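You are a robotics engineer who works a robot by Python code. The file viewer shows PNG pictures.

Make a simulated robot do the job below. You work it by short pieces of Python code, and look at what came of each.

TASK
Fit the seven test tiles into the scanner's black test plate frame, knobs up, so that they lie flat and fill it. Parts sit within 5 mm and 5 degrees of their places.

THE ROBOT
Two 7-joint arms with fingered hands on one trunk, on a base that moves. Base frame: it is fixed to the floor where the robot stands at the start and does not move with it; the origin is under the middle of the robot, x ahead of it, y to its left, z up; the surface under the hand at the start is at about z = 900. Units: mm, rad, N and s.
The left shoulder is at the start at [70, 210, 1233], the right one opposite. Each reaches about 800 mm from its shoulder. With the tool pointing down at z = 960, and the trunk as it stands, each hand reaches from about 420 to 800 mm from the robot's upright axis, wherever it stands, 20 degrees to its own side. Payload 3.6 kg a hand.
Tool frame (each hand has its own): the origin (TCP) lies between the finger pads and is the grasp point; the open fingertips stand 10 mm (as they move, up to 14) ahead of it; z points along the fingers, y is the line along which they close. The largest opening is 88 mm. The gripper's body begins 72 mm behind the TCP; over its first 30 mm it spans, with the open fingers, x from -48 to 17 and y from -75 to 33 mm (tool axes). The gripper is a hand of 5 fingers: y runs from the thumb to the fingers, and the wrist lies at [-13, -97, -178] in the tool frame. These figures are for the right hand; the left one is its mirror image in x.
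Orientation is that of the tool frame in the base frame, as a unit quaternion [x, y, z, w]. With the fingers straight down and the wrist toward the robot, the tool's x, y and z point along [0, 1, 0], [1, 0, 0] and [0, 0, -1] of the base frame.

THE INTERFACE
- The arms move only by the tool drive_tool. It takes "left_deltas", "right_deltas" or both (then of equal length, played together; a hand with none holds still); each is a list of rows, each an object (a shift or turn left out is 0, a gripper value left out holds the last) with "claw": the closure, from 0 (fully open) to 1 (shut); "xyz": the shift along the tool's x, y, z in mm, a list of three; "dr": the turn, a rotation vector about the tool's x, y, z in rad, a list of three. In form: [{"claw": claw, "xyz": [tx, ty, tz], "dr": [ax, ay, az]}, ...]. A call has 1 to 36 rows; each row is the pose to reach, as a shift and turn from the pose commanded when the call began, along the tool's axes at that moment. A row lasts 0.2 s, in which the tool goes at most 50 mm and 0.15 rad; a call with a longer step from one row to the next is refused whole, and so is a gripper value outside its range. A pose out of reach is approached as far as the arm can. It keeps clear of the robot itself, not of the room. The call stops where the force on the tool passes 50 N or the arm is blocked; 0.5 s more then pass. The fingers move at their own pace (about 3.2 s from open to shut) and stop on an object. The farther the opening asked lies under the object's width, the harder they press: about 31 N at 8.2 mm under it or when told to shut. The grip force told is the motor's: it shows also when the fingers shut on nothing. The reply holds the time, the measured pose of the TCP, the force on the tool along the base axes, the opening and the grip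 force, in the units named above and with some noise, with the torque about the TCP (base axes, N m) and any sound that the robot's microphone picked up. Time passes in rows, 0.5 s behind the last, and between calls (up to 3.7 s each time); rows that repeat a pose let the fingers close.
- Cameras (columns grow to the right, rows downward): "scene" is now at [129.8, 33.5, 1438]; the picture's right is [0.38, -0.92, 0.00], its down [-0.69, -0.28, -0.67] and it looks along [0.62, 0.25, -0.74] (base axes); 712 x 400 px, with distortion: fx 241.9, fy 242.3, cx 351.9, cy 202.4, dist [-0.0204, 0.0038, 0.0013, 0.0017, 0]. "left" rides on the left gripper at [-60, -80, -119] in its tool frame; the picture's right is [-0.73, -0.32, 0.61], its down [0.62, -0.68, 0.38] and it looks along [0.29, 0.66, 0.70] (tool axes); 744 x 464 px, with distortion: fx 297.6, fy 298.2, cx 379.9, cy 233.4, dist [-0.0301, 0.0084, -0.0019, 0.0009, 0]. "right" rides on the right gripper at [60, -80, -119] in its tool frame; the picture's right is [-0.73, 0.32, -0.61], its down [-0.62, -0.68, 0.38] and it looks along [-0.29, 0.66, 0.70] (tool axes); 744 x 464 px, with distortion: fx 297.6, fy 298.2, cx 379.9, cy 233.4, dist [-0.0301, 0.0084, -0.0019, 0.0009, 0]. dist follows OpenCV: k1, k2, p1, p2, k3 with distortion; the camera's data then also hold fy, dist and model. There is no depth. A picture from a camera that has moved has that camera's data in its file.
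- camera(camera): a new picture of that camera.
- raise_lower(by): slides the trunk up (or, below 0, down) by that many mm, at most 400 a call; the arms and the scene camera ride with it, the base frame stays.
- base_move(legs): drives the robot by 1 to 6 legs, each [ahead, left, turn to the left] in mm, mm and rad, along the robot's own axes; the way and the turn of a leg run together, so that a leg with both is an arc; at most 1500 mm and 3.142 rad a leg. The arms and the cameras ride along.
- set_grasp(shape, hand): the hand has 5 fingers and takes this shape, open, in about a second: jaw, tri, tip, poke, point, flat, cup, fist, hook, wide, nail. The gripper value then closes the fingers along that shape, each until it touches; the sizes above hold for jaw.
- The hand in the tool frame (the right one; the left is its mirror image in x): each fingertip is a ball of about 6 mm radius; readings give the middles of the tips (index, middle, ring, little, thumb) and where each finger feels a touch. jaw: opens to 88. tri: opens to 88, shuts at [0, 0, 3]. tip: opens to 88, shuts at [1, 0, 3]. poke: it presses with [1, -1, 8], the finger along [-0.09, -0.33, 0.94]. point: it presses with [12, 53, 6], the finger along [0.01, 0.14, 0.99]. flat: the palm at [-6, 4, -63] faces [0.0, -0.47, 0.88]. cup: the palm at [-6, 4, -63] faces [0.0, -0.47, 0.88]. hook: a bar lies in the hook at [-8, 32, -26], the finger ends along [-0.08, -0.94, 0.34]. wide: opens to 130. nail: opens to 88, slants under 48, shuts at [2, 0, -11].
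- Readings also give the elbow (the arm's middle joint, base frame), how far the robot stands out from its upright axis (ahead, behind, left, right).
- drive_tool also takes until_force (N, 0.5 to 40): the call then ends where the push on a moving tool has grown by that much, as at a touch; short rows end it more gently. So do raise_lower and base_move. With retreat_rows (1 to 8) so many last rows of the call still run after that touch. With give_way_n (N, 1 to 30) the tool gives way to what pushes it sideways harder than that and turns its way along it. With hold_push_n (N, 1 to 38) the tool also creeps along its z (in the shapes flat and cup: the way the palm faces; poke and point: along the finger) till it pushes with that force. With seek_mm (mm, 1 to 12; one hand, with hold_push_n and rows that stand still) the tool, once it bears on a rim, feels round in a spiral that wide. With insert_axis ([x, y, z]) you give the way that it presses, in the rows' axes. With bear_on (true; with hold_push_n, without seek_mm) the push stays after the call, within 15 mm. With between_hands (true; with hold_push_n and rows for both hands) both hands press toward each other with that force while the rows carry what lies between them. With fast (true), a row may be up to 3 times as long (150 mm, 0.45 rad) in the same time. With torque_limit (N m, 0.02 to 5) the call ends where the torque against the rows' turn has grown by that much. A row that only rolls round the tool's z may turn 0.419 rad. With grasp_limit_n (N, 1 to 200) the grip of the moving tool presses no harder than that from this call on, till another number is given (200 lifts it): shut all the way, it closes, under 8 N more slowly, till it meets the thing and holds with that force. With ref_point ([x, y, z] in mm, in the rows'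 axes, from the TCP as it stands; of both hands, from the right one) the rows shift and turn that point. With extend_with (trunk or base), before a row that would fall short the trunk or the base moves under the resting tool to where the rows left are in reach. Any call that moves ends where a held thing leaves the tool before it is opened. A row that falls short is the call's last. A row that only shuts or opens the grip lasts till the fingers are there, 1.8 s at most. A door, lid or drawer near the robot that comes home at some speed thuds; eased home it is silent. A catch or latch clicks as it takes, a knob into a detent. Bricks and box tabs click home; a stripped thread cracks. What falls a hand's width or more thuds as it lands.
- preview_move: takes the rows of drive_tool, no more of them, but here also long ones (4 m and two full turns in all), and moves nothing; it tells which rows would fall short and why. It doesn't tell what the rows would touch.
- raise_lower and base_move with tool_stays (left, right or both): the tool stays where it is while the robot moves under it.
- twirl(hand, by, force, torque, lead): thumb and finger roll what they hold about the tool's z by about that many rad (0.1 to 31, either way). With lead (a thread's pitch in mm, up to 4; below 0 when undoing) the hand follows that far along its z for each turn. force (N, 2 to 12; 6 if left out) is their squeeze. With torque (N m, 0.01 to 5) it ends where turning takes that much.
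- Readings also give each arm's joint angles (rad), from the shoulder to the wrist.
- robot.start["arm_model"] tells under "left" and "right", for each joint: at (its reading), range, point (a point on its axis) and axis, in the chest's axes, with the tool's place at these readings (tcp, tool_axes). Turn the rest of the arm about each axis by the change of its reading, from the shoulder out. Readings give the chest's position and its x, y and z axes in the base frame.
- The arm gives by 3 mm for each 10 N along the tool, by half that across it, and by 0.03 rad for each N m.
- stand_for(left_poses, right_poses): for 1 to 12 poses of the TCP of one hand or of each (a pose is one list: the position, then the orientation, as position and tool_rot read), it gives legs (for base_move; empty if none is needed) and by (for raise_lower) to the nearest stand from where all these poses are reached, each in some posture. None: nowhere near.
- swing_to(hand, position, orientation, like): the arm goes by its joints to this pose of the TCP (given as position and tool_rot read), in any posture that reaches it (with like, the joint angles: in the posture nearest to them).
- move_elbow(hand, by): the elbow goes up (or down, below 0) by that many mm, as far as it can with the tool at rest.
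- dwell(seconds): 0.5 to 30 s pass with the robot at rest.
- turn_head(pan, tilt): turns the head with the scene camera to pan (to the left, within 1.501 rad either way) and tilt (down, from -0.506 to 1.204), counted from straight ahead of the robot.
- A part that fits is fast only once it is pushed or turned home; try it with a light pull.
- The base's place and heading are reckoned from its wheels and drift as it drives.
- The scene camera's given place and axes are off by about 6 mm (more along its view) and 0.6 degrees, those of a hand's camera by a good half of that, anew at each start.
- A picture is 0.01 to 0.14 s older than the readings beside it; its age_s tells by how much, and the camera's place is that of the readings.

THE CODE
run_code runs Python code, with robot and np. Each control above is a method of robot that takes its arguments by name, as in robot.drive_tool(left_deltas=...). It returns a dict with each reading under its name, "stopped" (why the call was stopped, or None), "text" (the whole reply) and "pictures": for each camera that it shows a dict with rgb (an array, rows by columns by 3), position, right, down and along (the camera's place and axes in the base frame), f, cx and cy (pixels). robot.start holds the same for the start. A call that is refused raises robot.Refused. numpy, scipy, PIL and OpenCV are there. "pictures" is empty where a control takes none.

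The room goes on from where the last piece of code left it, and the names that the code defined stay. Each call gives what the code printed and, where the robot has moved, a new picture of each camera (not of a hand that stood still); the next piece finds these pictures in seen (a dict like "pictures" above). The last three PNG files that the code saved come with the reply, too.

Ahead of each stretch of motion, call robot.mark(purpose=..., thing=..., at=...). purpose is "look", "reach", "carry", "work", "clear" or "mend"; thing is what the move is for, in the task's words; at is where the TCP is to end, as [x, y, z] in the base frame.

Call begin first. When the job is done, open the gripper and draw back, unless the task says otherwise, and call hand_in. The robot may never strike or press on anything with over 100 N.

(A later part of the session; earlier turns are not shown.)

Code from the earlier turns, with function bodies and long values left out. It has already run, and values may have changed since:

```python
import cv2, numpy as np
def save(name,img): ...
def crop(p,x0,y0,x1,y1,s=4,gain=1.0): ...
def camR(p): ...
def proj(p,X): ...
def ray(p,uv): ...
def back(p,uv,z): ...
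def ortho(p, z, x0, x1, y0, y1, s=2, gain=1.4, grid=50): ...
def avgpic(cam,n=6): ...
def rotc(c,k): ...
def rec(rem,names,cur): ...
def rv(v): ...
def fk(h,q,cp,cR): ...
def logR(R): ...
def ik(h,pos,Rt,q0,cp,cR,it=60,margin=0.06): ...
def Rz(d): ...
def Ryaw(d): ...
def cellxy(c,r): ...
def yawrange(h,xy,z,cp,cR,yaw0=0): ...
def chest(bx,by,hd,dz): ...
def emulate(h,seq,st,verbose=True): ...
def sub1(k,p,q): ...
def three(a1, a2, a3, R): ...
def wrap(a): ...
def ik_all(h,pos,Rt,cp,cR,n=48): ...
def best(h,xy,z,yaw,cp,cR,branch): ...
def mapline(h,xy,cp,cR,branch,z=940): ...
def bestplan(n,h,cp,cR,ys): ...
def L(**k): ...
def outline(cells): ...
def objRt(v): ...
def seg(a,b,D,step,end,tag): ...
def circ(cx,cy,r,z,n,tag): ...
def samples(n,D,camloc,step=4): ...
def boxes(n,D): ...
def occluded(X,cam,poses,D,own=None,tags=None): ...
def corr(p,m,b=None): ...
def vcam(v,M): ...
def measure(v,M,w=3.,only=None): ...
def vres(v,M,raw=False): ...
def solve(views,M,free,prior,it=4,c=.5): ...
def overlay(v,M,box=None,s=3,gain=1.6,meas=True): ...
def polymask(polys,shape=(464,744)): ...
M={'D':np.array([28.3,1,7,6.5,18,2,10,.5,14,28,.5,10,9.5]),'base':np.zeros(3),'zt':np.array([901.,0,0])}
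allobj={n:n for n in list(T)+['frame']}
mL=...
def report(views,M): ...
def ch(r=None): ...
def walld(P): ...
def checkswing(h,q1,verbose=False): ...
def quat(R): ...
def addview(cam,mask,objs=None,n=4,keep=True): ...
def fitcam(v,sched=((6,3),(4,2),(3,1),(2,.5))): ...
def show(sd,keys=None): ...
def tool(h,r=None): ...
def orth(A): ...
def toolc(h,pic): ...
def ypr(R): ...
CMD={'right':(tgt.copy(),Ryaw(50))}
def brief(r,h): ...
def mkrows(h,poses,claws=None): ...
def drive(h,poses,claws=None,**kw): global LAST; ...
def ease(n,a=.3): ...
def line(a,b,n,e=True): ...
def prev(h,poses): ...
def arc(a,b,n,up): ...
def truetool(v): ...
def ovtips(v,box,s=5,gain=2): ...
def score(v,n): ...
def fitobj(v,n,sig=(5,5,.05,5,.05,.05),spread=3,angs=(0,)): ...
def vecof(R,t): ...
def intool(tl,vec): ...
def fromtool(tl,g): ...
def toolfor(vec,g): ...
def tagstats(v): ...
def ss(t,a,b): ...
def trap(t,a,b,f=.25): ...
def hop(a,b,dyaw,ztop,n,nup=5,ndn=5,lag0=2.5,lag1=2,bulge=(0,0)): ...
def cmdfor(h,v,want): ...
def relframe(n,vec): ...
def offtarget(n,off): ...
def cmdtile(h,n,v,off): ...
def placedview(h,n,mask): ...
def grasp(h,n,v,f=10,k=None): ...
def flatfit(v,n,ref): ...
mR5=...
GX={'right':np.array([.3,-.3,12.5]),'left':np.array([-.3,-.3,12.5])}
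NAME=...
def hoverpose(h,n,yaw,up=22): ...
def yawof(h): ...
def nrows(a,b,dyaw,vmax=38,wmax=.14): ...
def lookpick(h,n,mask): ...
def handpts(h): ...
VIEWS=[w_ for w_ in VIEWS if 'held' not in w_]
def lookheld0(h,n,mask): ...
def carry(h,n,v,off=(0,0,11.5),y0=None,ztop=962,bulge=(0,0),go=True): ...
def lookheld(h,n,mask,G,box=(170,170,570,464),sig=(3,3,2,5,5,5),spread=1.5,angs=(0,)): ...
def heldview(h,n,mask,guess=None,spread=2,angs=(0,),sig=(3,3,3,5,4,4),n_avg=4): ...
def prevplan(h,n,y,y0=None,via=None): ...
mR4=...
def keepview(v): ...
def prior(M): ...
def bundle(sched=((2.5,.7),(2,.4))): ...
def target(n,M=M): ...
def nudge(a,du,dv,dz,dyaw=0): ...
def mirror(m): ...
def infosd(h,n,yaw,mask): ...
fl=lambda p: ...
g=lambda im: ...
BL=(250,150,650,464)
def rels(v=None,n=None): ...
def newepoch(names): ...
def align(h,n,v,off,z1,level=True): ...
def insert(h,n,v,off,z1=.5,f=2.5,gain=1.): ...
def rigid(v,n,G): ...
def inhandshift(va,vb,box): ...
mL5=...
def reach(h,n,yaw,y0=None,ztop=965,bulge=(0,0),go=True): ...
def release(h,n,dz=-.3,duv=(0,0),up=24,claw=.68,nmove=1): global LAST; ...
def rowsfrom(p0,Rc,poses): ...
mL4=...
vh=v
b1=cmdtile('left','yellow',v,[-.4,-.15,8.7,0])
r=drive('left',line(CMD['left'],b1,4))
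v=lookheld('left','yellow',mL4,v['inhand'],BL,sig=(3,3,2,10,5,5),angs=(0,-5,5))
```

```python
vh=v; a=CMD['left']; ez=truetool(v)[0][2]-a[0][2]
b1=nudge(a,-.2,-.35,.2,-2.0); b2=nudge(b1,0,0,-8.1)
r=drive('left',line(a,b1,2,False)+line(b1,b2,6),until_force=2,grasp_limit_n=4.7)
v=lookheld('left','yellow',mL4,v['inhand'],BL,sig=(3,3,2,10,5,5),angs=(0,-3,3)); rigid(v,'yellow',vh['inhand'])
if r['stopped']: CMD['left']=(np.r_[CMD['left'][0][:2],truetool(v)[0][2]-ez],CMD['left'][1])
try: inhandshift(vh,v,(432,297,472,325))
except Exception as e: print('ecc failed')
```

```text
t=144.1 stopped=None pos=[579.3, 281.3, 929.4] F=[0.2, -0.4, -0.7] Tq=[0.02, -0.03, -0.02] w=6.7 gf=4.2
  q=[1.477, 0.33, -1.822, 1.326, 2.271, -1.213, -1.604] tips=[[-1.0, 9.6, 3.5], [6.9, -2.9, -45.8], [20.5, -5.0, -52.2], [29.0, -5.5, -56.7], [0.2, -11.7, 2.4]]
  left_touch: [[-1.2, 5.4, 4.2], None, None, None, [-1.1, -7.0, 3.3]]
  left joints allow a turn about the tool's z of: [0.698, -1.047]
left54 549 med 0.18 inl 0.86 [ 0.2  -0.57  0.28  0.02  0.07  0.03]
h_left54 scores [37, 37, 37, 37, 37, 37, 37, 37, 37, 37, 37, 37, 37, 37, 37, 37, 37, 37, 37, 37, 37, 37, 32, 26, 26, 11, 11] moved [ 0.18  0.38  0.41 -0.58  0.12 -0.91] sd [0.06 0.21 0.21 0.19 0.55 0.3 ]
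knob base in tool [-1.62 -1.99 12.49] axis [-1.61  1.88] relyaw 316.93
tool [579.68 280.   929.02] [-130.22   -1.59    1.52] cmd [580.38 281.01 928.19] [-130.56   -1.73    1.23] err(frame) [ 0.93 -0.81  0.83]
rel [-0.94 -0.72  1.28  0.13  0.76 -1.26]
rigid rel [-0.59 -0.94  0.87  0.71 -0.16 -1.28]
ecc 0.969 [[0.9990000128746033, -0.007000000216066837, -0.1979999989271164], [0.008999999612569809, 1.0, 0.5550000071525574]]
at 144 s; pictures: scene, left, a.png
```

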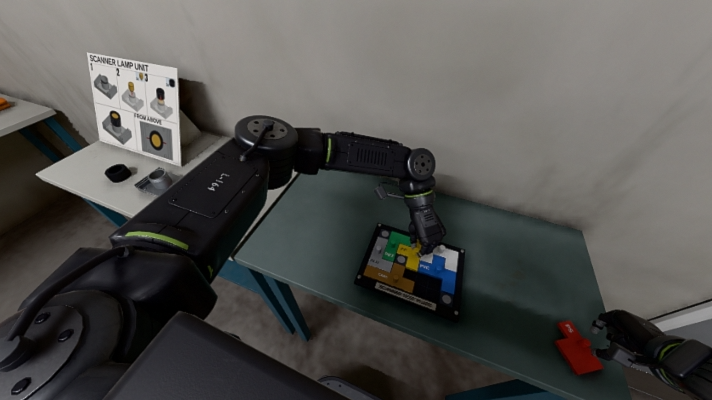

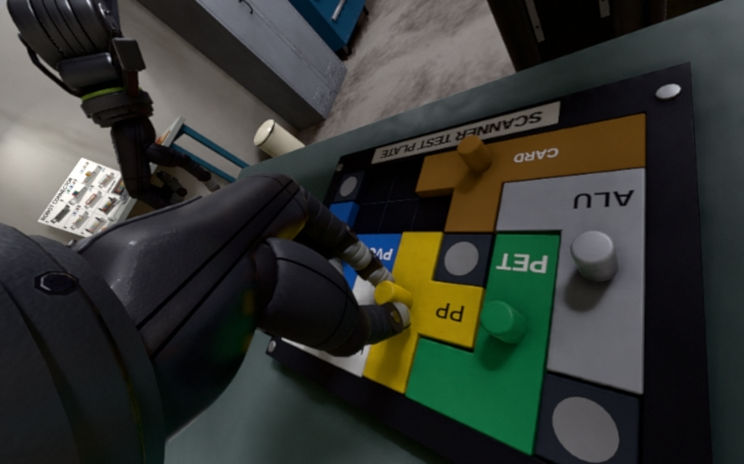

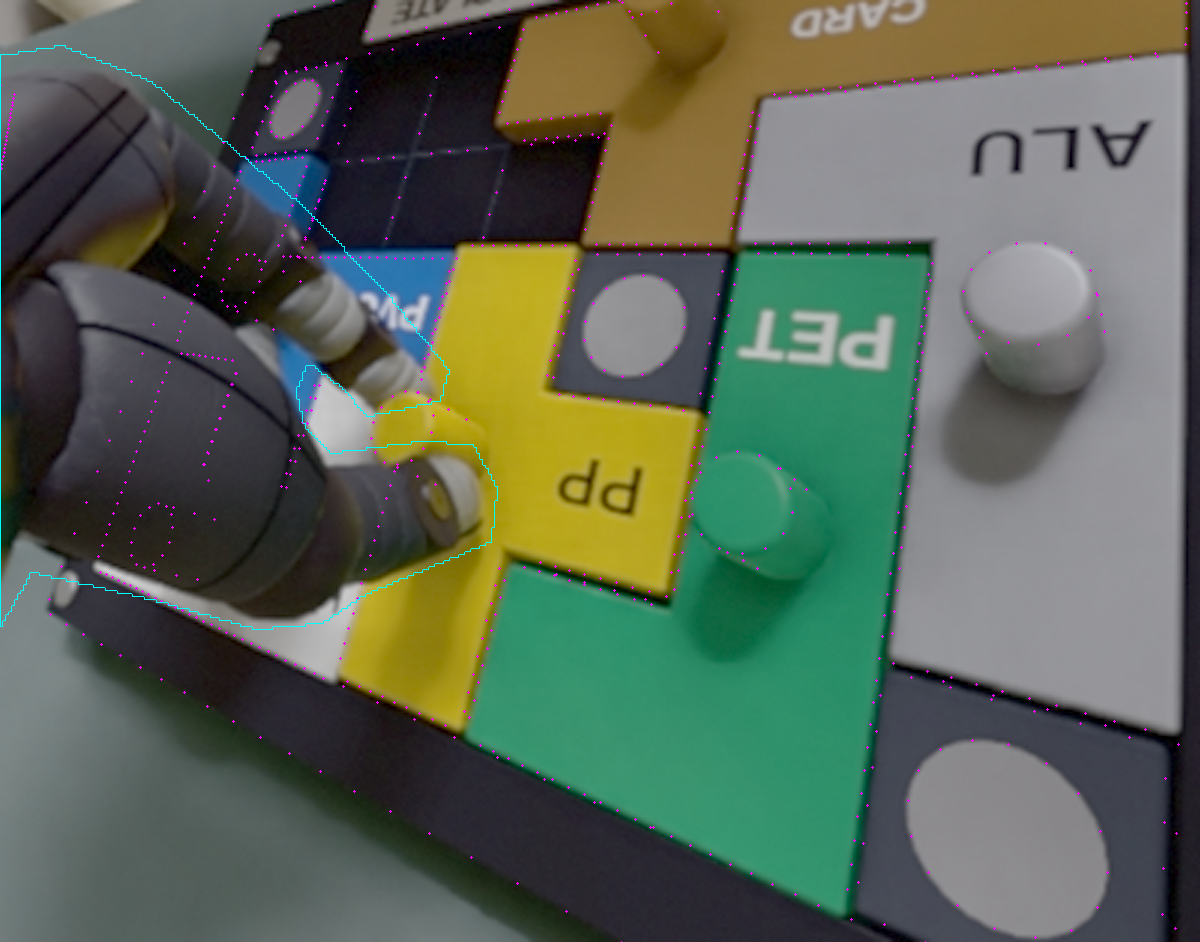

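```python
M['yellow_in']=offtarget('yellow',[-.3,.6,0,0])
r=release('left','yellow',dz=-.7,duv=(.6,2.2),nmove=2)
v,sd=placedview('left','yellow',mL5)
save('a.png',overlay(v,M,(250,140,650,464),3,1.9))
```

```text
t=145.1 stopped=None pos=[582.4, 281.3, 928.6] F=[-1.4, 0.1, -0.1] Tq=[0.02, 0.02, -0.02] w=7.3 gf=4.4
  q=[1.473, 0.323, -1.819, 1.311, 2.271, -1.22, -1.609] tips=[[-1.0, 9.6, 3.5], [7.3, -2.2, -47.5], [20.8, -4.0, -53.2], [30.7, -5.9, -57.5], [-1.2, -12.3, 3.6]]
  left_touch: [[-1.0, 4.6, 3.8], None, None, None, [-1.6, -6.8, 2.8]]
  left joints allow a turn about the tool's z of: [0.524, -1.047]
t=147.9 stopped=None pos=[581.4, 280.7, 951.5] F=[0.1, 0.1, 0.0] Tq=[0.0, 0.0, 0.02] w=28.6 gf=0.0
  q=[1.545, 0.328, -1.84, 1.36, 2.283, -1.22, -1.567] tips=[[-0.7, 19.6, 3.3], [6.9, -4.2, -39.2], [21.5, -6.1, -46.8], [31.5, -7.0, -51.5], [0.2, -20.9, 3.1]]
  left joints allow a turn about the tool's z of: [0.524, -1.047]
yellow_in scores [41, 41, 41, 41, 41, 41, 41, 41, 41] moved [0.15 0.35 0.01 0.31 0.   0.  ] sd [0.07 0.12 0.05 0.18 0.05 0.05]
left55 656 med 0.22 inl 0.84 [-1.2  -0.54 -0.05 -0.01 -0.02 -0.01]
yellow [-0.65  0.75 -0.    0.34 -0.   -0.02]
green [-0.98  0.5  -0.02 -0.79 -0.   -0.02]
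white [-0.68  0.68 -0.   -0.06  0.   -0.02]
blue [-0.4   1.54  0.03 -0.16  0.   -0.01]
tan [-0.65 -0.2   0.01 -0.43  0.   -0.02]
alu [-0.8  -0.26 -0.06  0.08  0.01  0.  ]
at 148 s; pictures: scene, left, a.png
```

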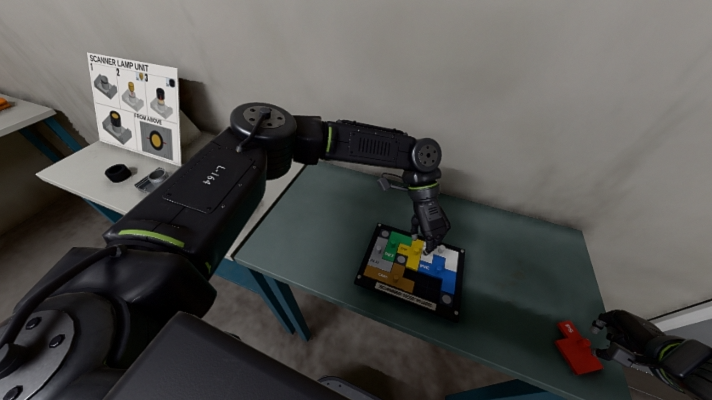

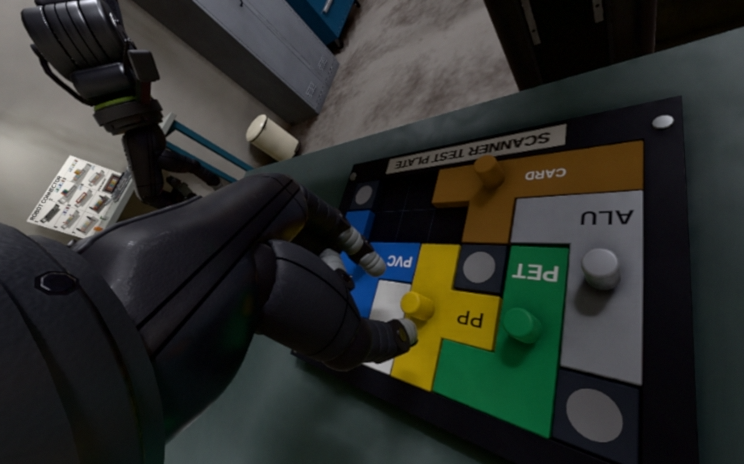

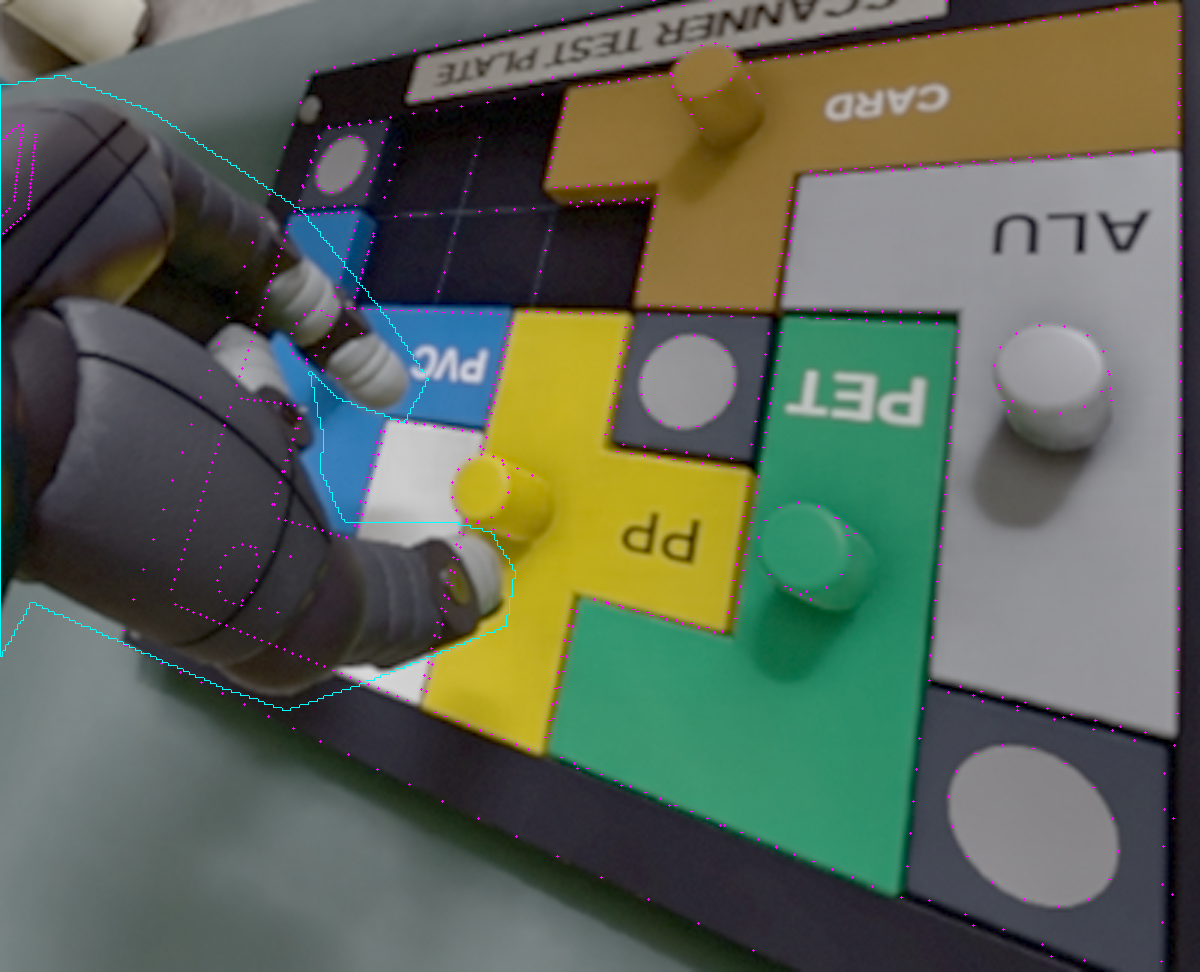

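```python
a=CMD['left']; b=(np.array([530,560,1060.]),Ryaw(-65)); dy=-65-yawof('left'); n=12
path=[]
for i in range(1,n+1):
    s=trap(i,0,n); p=a[0]+(b[0]-a[0])*s; p[2]=a[0][2]+(b[0][2]-a[0][2])*np.sin(np.pi/2*i/n); path.append((p,Rz(dy*s)@a[1]))
pr=prev('left',path); assert 'every row is in reach' in pr
robot.mark(purpose='clear',thing=NAME['yellow'],at=b[0].tolist())
r=drive('left',path,0.0)
v=lookpick('right','red',mR5)
vw=[w_ for w_ in VIEWS if w_['id']=='right18'][0]; p,R=truetool(vw); print('white ref',R.T@(M['white'][:3]+[0,0,8]-p))
vw=[w_ for w_ in VIEWS if w_['id']=='right29'][0]; p,R=truetool(vw); print('blue held ref',R.T@(M['h_right29'][:3]+[0,0,17]-p))
```

```text
every row is in reach
t=151.2 stopped=None pos=[528.9, 561.7, 1061.1] F=[1.1, 0.8, -0.7] Tq=[-0.02, -0.01, -0.02] w=82.0 gf=0.1
  q=[1.925, 1.381, -1.918, 1.95, 2.077, -1.065, -0.801] tips=[[-1.1, 48.3, 2.1], [6.9, -2.7, -39.6], [21.5, -6.1, -46.8], [31.5, -7.0, -51.5], [0.1, -49.8, 0.5]]
  left joints allow a turn about the tool's z of: [0.873, -2.269]
right56 112 med 0.11 inl 0.96 [0.15 0.39 1.01 0.13 0.25 0.02]
score 66.65148203429493
knob base in tool [ 1.33  0.47 35.08] [-2.95 -0.08 -0.27]
white ref [ 0.44  0.41 34.64]
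blue held ref [ 0.74 -1.1   3.05]
at 151 s; pictures: scene, left, a.png
```

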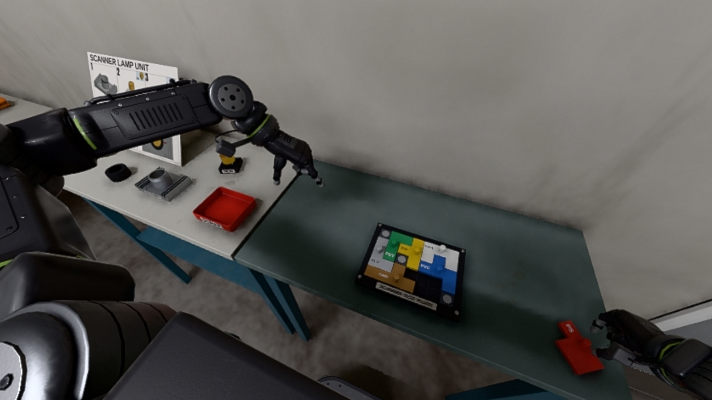

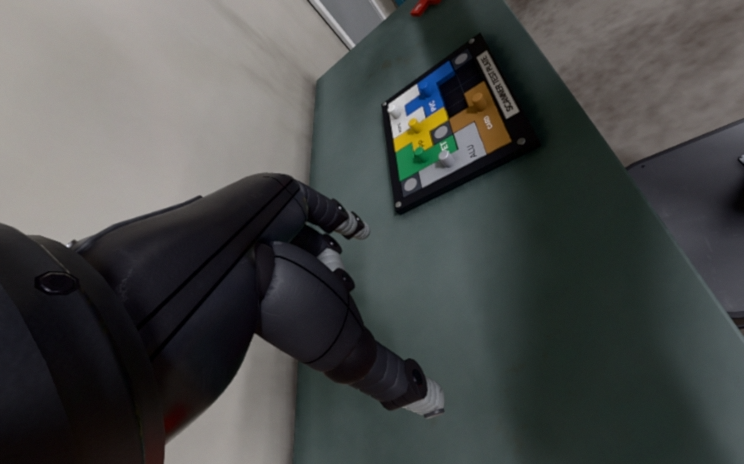

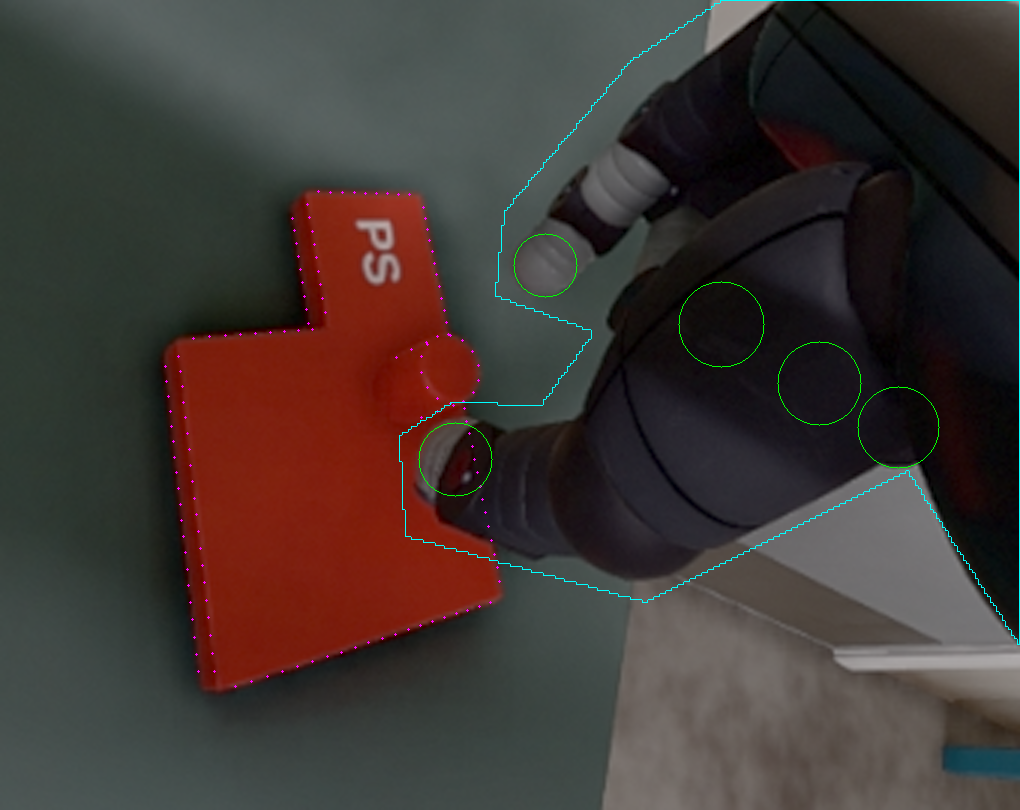

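```python
GX['right']=np.array([.8,.4,12.8])
robot.mark(purpose='reach',thing=NAME['red'],at=[*M['red'][:2].round(1).tolist(),922])
r=grasp('right','red',v,f=5.8)
vg=lookheld0('right','red',mR4)
assert not r['stopped'] and 5<r['right_grip_width']<11 and np.abs(vg['inhand'][1][:2]).max()<4
r=carry('right','red',vg,(-.7,.8,15),ztop=968)
assert r is not None
BR=(150,130,550,464)
v=lookheld('right','red',mR4,vg['inhand'],BR,sig=(3,3,2,10,5,5),angs=(0,-5,5)); tagstats(v)
keepview(v); sd=bundle(((2,.4),(2,.4))); rels(v,'red'); vh=v
```

```text
shift [  0.2    0.49 -22.32]
t=152.8 stopped=None pos=[543.6, -62.0, 922.5] F=[0.5, -0.8, -0.2] Tq=[-0.03, 0.02, -0.03] w=23.1 gf=0.0
  q=[1.637, 1.606, -2.143, 2.361, 0.527, -0.941, 1.302] tips=[[0.9, 17.7, 3.8], [-7.9, -3.4, -40.5], [-20.8, -6.7, -46.1], [-29.5, -7.2, -52.4], [-0.1, -18.9, 3.4]]
  right joints allow a turn about the tool's z of: [0.698, -2.967]
t=154.3 stopped=None pos=[543.8, -62.1, 922.2] F=[-0.6, 0.4, 0.2] Tq=[-0.01, 0.02, -0.01] w=5.1 gf=6.1
  q=[1.637, 1.604, -2.145, 2.36, 0.527, -0.939, 1.302] tips=[[1.5, 9.2, 3.8], [-8.0, -2.9, -44.2], [-20.5, -6.1, -49.1], [-30.6, -6.5, -55.9], [0.9, -11.8, 2.9]]
  left_mean force: [-0.18, -0.1, 0.06]
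  right_mean force: [0.12, -0.19, 0.3]
  right_touch: [[1.0, 4.9, 3.4], None, None, None, [0.9, -8.2, 3.2]]
  right joints allow a turn about the tool's z of: [0.698, -2.967]
right57 0 med nan inl nan [0. 0. 0. 0. 0. 0.]
h_right57 scores [60, 60, 60, 60, 60, 60, 60, 59, 34] moved [-1.03  0.29 -0.79  2.22  0.15  0.3 ] sd [0.09 0.1  0.15 0.13 0.31 0.25]
knob base in tool [ 1.75 -1.48 12.72] axis [0.01 0.38] relyaw 42.98
tool [544.64 -63.69 921.22] [-2.93  0.11 -0.1 ] cmd [544.71 -62.68 921.49] [-3.  0.  0.] err(frame) [ 1.   -0.19 -0.27]
was [544.27 -62.11 901.29  37.82  -0.03  -0.03]
turn 56.536103683500755 rows 15 [530.9  247.91 942.88]
every row is in reach
wall 226.23505059695825
t=158.7 stopped=None pos=[530.9, 248.3, 942.3] F=[-0.5, -0.1, -0.1] Tq=[0.03, 0.0, 0.03] w=3.6 gf=5.7
  q=[1.604, 0.682, -1.998, 2.236, 0.744, -0.831, 1.066] tips=[[1.5, 9.2, 3.8], [-8.0, -2.5, -48.8], [-20.7, -4.1, -55.1], [-30.3, -5.7, -59.1], [2.4, -10.6, 2.7]]
  right_touch: [[0.7, 5.6, 3.5], None, None, None, [2.4, -7.2, 3.0]]
  right joints allow a turn about the tool's z of: [2.443, -0.524]
right58 510 med 0.19 inl 0.85 [-1.29 -0.34  0.3  -0.02 -0.07 -0.01]
h_right58 scores [59, 59, 59, 59, 59, 59, 59, 41, 36, 33, 33, 27, 27, 23, 23, 22, 21, 16, 15, 14, 14, 14, 13, 11, 11, 9, 7] moved [-0.18  0.94 -0.6  -7.67 -0.45  0.85] sd [0.13 0.06 0.18 0.13 0.25 0.33]
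knob base in tool [ 2.4  -0.7  13.32] axis [-0.41  1.24] relyaw 35.31
tool [530.8  247.77 942.9 ] [53.66 -0.22  0.14] cmd [530.9  247.91 942.88] [53.54  0.    0.  ] err(frame) [ 0.13 -0.12  0.02]
rel [-1.36  0.45 14.43 -7.62 -1.33 -0.81]
  right58 yellow sil:16 -0.06
  right58 green crease:9 -0.10 kside:6 0.08 ktop:14 0.06 sil:28 0.79
  right58 white sil:25 0.06
  right58 blue crease:8 0.57 mix:3 1.21 sil:33 0.11
  right58 tan bot:2 -0.20 crease:20 -0.43 kside:6 0.77 ktop:14 -0.12 sil:45 0.01
  right58 alu kside:6 -0.25 ktop:14 0.08 sil:35 -0.05
  right58 frame block:53 -0.04 disc:44 -0.02 inner:36 -0.80 label:46 -0.23 outer:52 0.01
  right58 red bot:25 -0.02 crease:25 0.21 kside:1 -0.60 sil:44 -0.01
yellow [-0.58  0.76 -0.    0.31 -0.   -0.01]
green [-1.02  0.51 -0.   -0.81 -0.   -0.01]
white [-0.64  0.69  0.   -0.04  0.   -0.02]
blue [-0.29  1.51  0.03 -0.18  0.   -0.01]
tan [-0.67 -0.16  0.02 -0.48 -0.   -0.01]
alu [-0.81 -0.25 -0.07  0.07  0.01  0.01]
held red [-1.34  0.45 14.44 -7.63 -1.34 -0.81] err(frame) [ 0.17 -0.11  0.18]
at 159 s; pictures: scene, right, a.png
```

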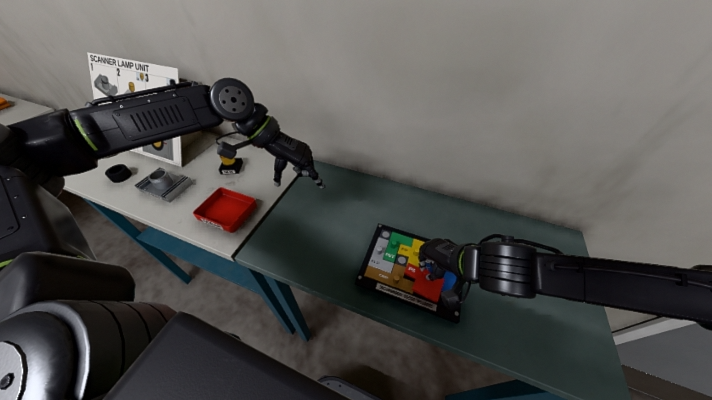

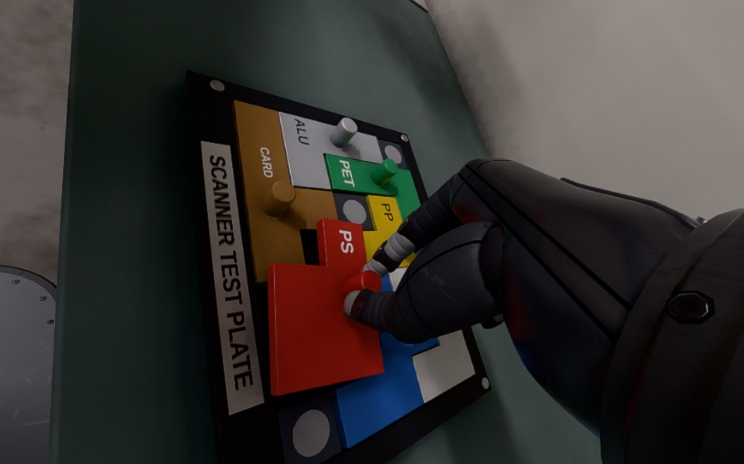

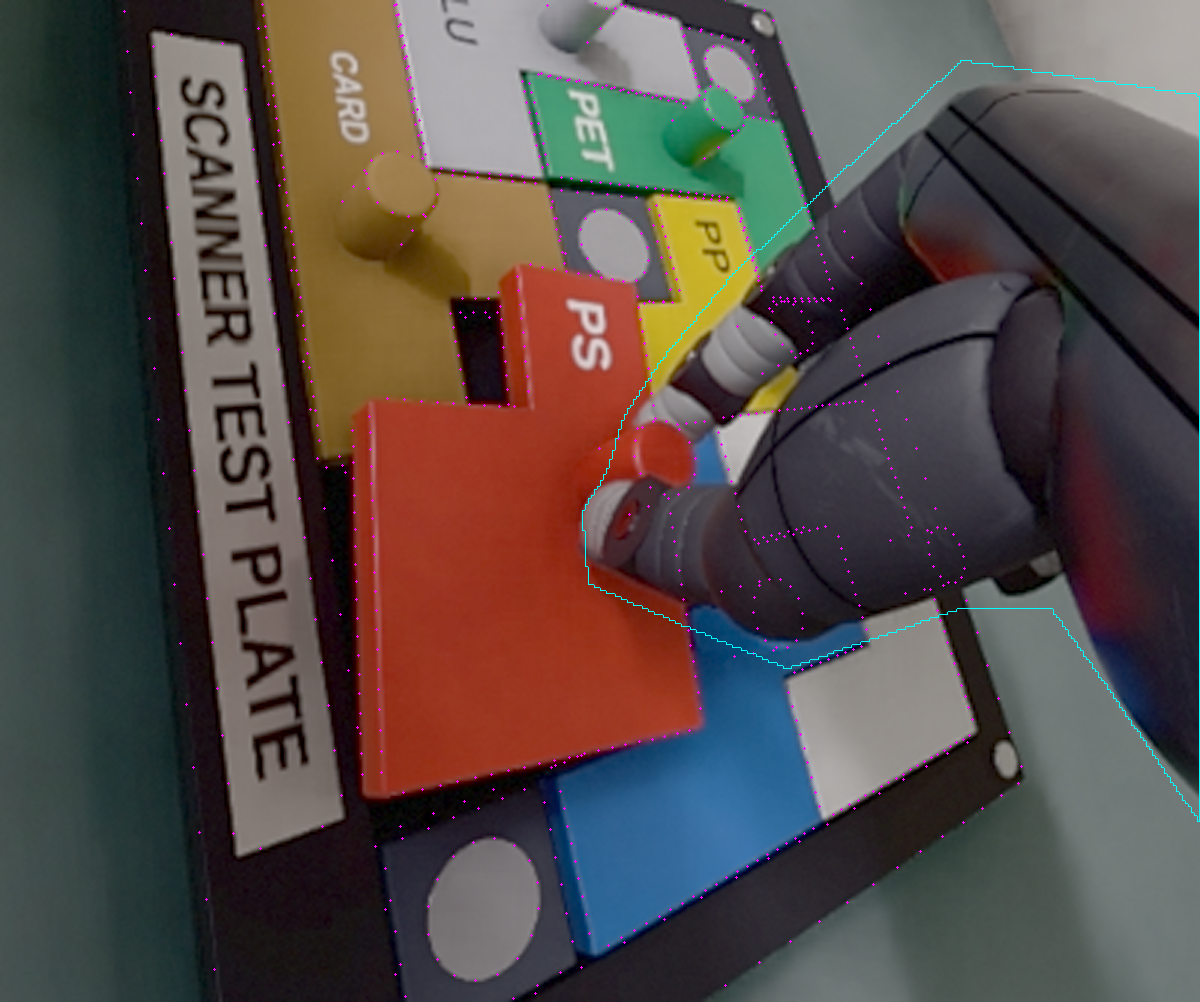

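```python
b1=cmdtile('right','red',v,[-.5,.45,12.5,0]); b2=(b1[0]-[0,0,2.8],b1[1])
r=drive('right',line(CMD['right'],b1,3,False)+line(b1,b2,2,False),grasp_limit_n=4.7)
v=lookheld('right','red',mR4,v['inhand'],BR,sig=(3,3,2,10,5,5),angs=(0,-5,5)); rigid(v,'red',vh['inhand'])
```

```text
t=160.2 stopped=None pos=[531.3, 244.8, 937.7] F=[-0.8, 0.4, 0.0] Tq=[-0.02, 0.02, 0.01] w=3.6 gf=4.8
  q=[1.614, 0.709, -2.033, 2.217, 0.757, -0.707, 0.923] tips=[[-0.4, 9.5, 3.3], [-7.4, -2.2, -47.5], [-21.1, -4.5, -54.6], [-31.1, -5.2, -58.5], [1.2, -11.9, 2.1]]
  right_touch: [[0.9, 5.8, 4.1], None, None, None, [1.8, -6.7, 1.9]]
  right joints allow a turn about the tool's z of: [2.443, -0.349]
right59 510 med 0.18 inl 0.84 [-0.75 -0.03 -0.   -0.02 -0.07 -0.  ]
h_right59 scores [60, 60, 60, 60, 60, 60, 60, 60, 60, 60, 60, 60, 60, 60, 60, 60, 60, 60, 60, 60, 42, 41, 39, 26, 24, 21, 16] moved [ 0.34 -0.49 -0.26  0.11 -0.36 -0.3 ] sd [0.13 0.07 0.17 0.13 0.24 0.32]
knob base in tool [ 1.99 -0.88 13.62] axis [0.02 1.41] relyaw 35.41
tool [530.72 246.06 938.59] [60.96  0.95 -1.08] cmd [530.67 247.01 938.17] [61.16  1.11 -1.1 ] err(frame) [ 0.94 -0.06  0.42]
rel [ 0.77  0.83  9.68 -0.2   0.36 -0.32]
rigid rel [ 0.24  0.54  9.93 -0.31  0.11  0.07]
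at 160 s; pictures: scene, right, a.png
```

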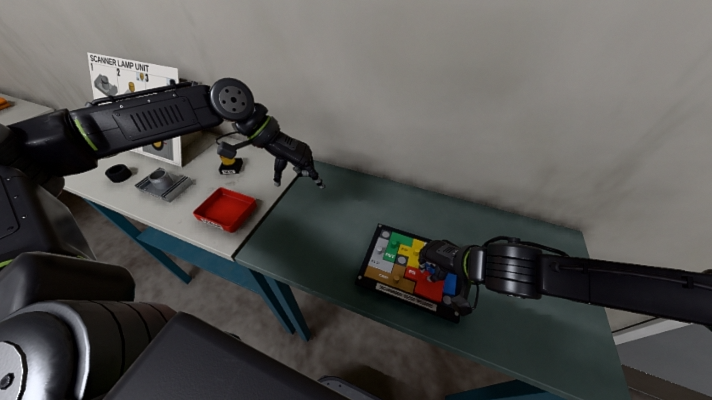

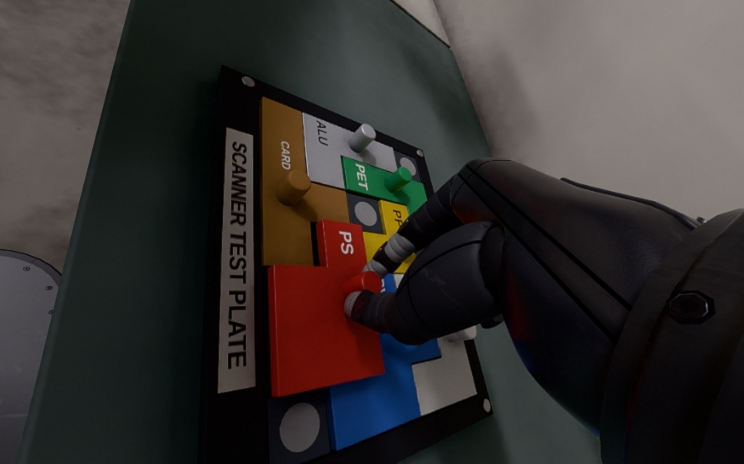

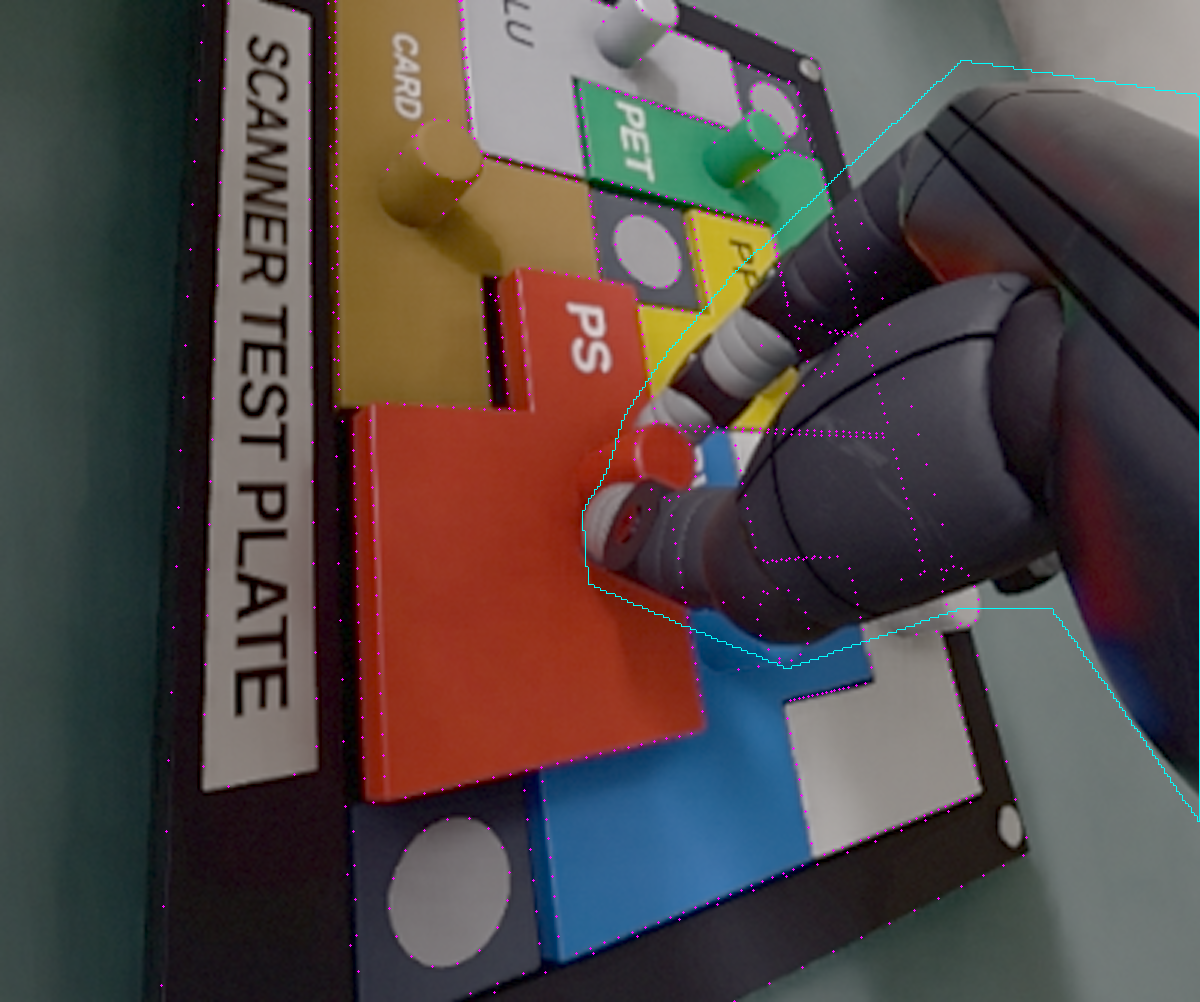

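```python
vh=v; a=CMD['right']; ez=truetool(v)[0][2]-a[0][2]
b1=nudge(a,-1.45,-.35,-.4,.2); b2=nudge(b1,0,0,-8.9)
r=drive('right',line(a,b1,2,False)+line(b1,b2,6),until_force=2.5)
v=lookheld('right','red',mR4,v['inhand'],BR,sig=(3,3,2,10,5,5),angs=(0,-3,3)); rigid(v,'red',vh['inhand'])
if r['stopped']: CMD['right']=(np.r_[CMD['right'][0][:2],truetool(v)[0][2]-ez],CMD['right'][1])
try: inhandshift(vh,v,(332,226,360,260))
except Exception as e: print('ecc failed')
```

```text
t=162.5 stopped=stopped in row 8 (right hand): the force on the tool changed by as much as was asked; the commanded pose now lies on the row's line, as far along as the tool got pos=[530.1, 249.3, 932.0] F=[0.2, -0.1, 1.5] Tq=[0.01, 0.05, -0.04] w=3.3 gf=4.6
  q=[1.593, 0.696, -2.033, 2.204, 0.745, -0.703, 0.92] tips=[[-0.4, 9.5, 3.3], [-7.4, -2.2, -47.5], [-21.3, -4.1, -53.1], [-31.1, -5.2, -58.5], [0.0, -10.3, 2.9]]
  right_touch: [[1.1, 5.8, 4.0], None, None, None, [0.9, -6.6, 4.0]]
  right joints allow a turn about the tool's z of: [2.443, -0.349]
  stopped in row 8 (right hand): the force on the tool changed by as much as was asked; the commanded pose now lies on the row's line, as far along as the tool got
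right60 499 med 0.16 inl 0.80 [ 0.15 -0.38 -0.67  0.07 -0.04 -0.  ]
h_right60 scores [47, 44, 44, 44, 43, 39, 39, 39, 39, 38, 38, 38, 38, 38, 38, 37, 37, 37, 37, 35, 30, 29, 28, 26, 26, 25, 18] moved [-1.49 -1.75  3.23  2.3  -4.87  3.41] sd [0.21 0.08 0.2  0.17 0.3  0.38]
knob base in tool [ 2.35 -2.24 10.41] axis [-0.64  7.3 ] relyaw 37.71
tool [530.01 248.37 931.81] [61.42  0.88 -0.98] cmd [530.16 248.41 928.87] [61.36  1.11 -1.1 ] err(frame) [ 0.02 -0.15  2.94]
rel [ 0.   -1.35  6.13  2.55 -3.69 -4.84]
rigid rel [-1.56  0.34  2.9   0.25  0.26 -0.39]
ecc 0.989 [[0.9879999756813049, 0.07500000298023224, -4.120999813079834], [-0.050999999046325684, 0.984000027179718, 4.073999881744385]]
at 162 s; pictures: scene, right, a.png
```

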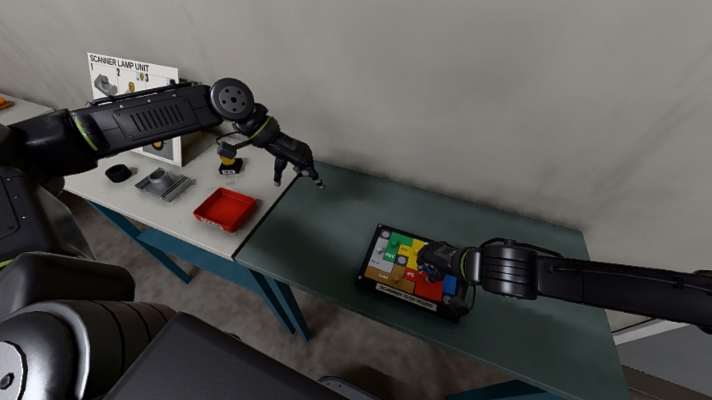

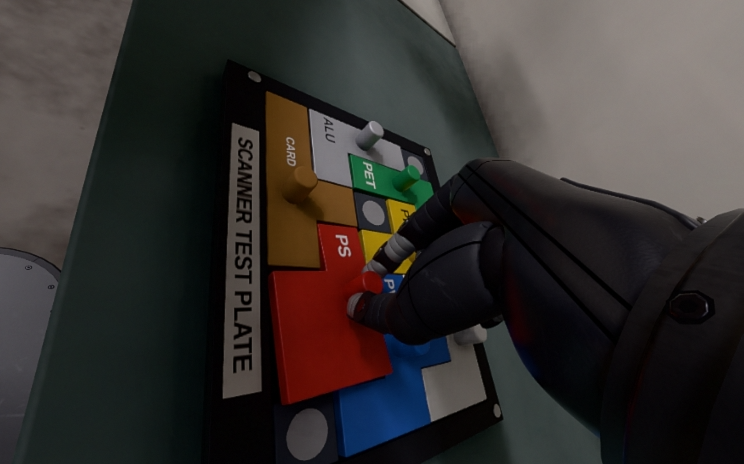

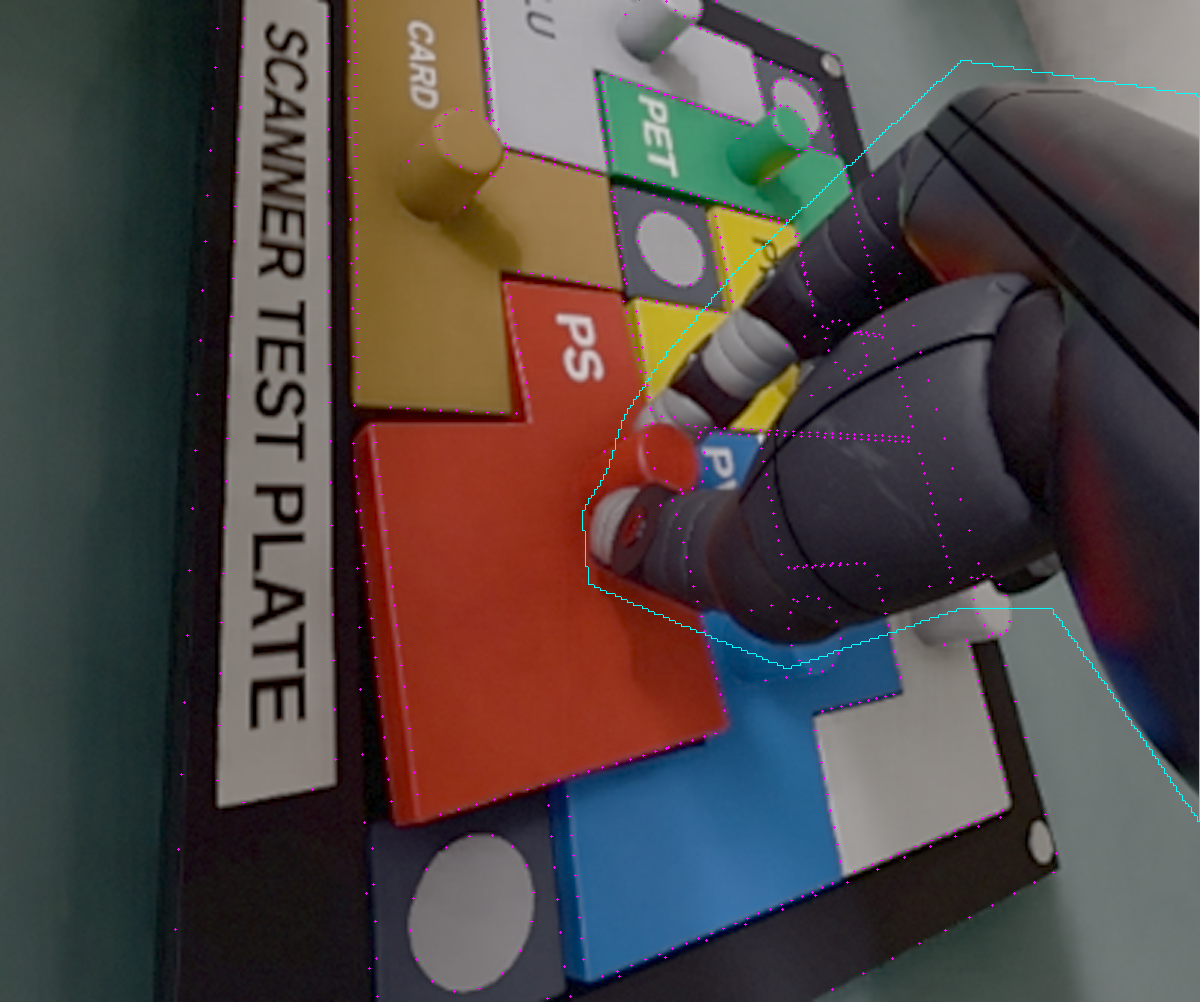

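```python
k=v['held']; x1=M[k].copy()
o={a:b for a,b in allobj.items() if a!='red'}
vl=addview('left',mL,o,keep=False); fitcam(vl); vl['objs']['red']=k
res=[]
for z in (3,4,5):
  for tx,ty in [(0,-4),(-2,-5),(0,-6)]:
    R_=objRt(M['frame'])[0]; tl=R_@[tx,ty,0]
    M[k]=offtarget('red',[0,0,z,3])+[0,0,0,0,tl[0],tl[1]]; fitobj(v,'red',(3,3,.5,10,5,5),0); print(relframe('red',M[k])); res.append((score(v,'red'),M[k].copy()))
M[k]=max(res,key=lambda x:x[0])[1]; measure(v,M,2)
save('a.png',overlay(v,M,(250,210,420,420),6,1.9)); save('b.png',overlay(vl,M,(380,30,540,180),7,1.9))
```

```text
h_right60 scores [43] moved [ 1.19  0.29  0.74  0.19  2.09 -0.91] sd [0.16 0.07 0.18 0.15 0.3  0.38]
[-0.16  1.22  3.74  3.19  1.14 -2.02]
h_right60 scores [43] moved [ 1.19  0.28  0.71  0.17  3.2  -2.77] sd [0.16 0.07 0.18 0.15 0.3  0.38]
[-0.14  1.22  3.7   3.17  1.12 -2.14]
h_right60 scores [43] moved [ 1.19  0.28  0.71  0.17  3.94 -0.68] sd [0.16 0.07 0.18 0.15 0.31 0.38]
[-0.14  1.21  3.71  3.17  1.12 -2.16]
h_right60 scores [44] moved [ 1.08  0.29 -0.04  0.22  2.17 -1.02] sd [0.15 0.08 0.18 0.15 0.3  0.38]
[-0.17  1.11  3.96  3.22  1.26 -1.96]
h_right60 scores [44] moved [ 1.08  0.29 -0.04  0.21  3.38 -2.88] sd [0.15 0.08 0.18 0.15 0.3  0.37]
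[-0.17  1.1   3.96  3.21  1.25 -1.97]
h_right60 scores [44] moved [ 1.08  0.28 -0.07  0.19  4.04 -0.78] sd [0.15 0.07 0.18 0.15 0.3  0.37]
[-0.15  1.1   3.93  3.19  1.23 -2.08]
h_right60 scores [43] moved [ 0.96  0.28 -0.82  0.23  2.17 -1.14] sd [0.15 0.08 0.19 0.15 0.3  0.38]
[-0.17  0.99  4.17  3.23  1.38 -1.98]
h_right60 scores [47] moved [-1.22 -0.12  0.96 -0.42  0.08  1.68] sd [0.21 0.07 0.19 0.16 0.31 0.39]
[-0.02 -1.23  5.96  2.58 -3.66 -4.73]
h_right60 scores [43] moved [ 0.96  0.28 -0.83  0.23  4.14 -0.9 ] sd [0.15 0.08 0.19 0.15 0.3  0.38]
[-0.17  0.99  4.17  3.23  1.37 -1.99]
at 162 s; pictures: a.png, b.png
```

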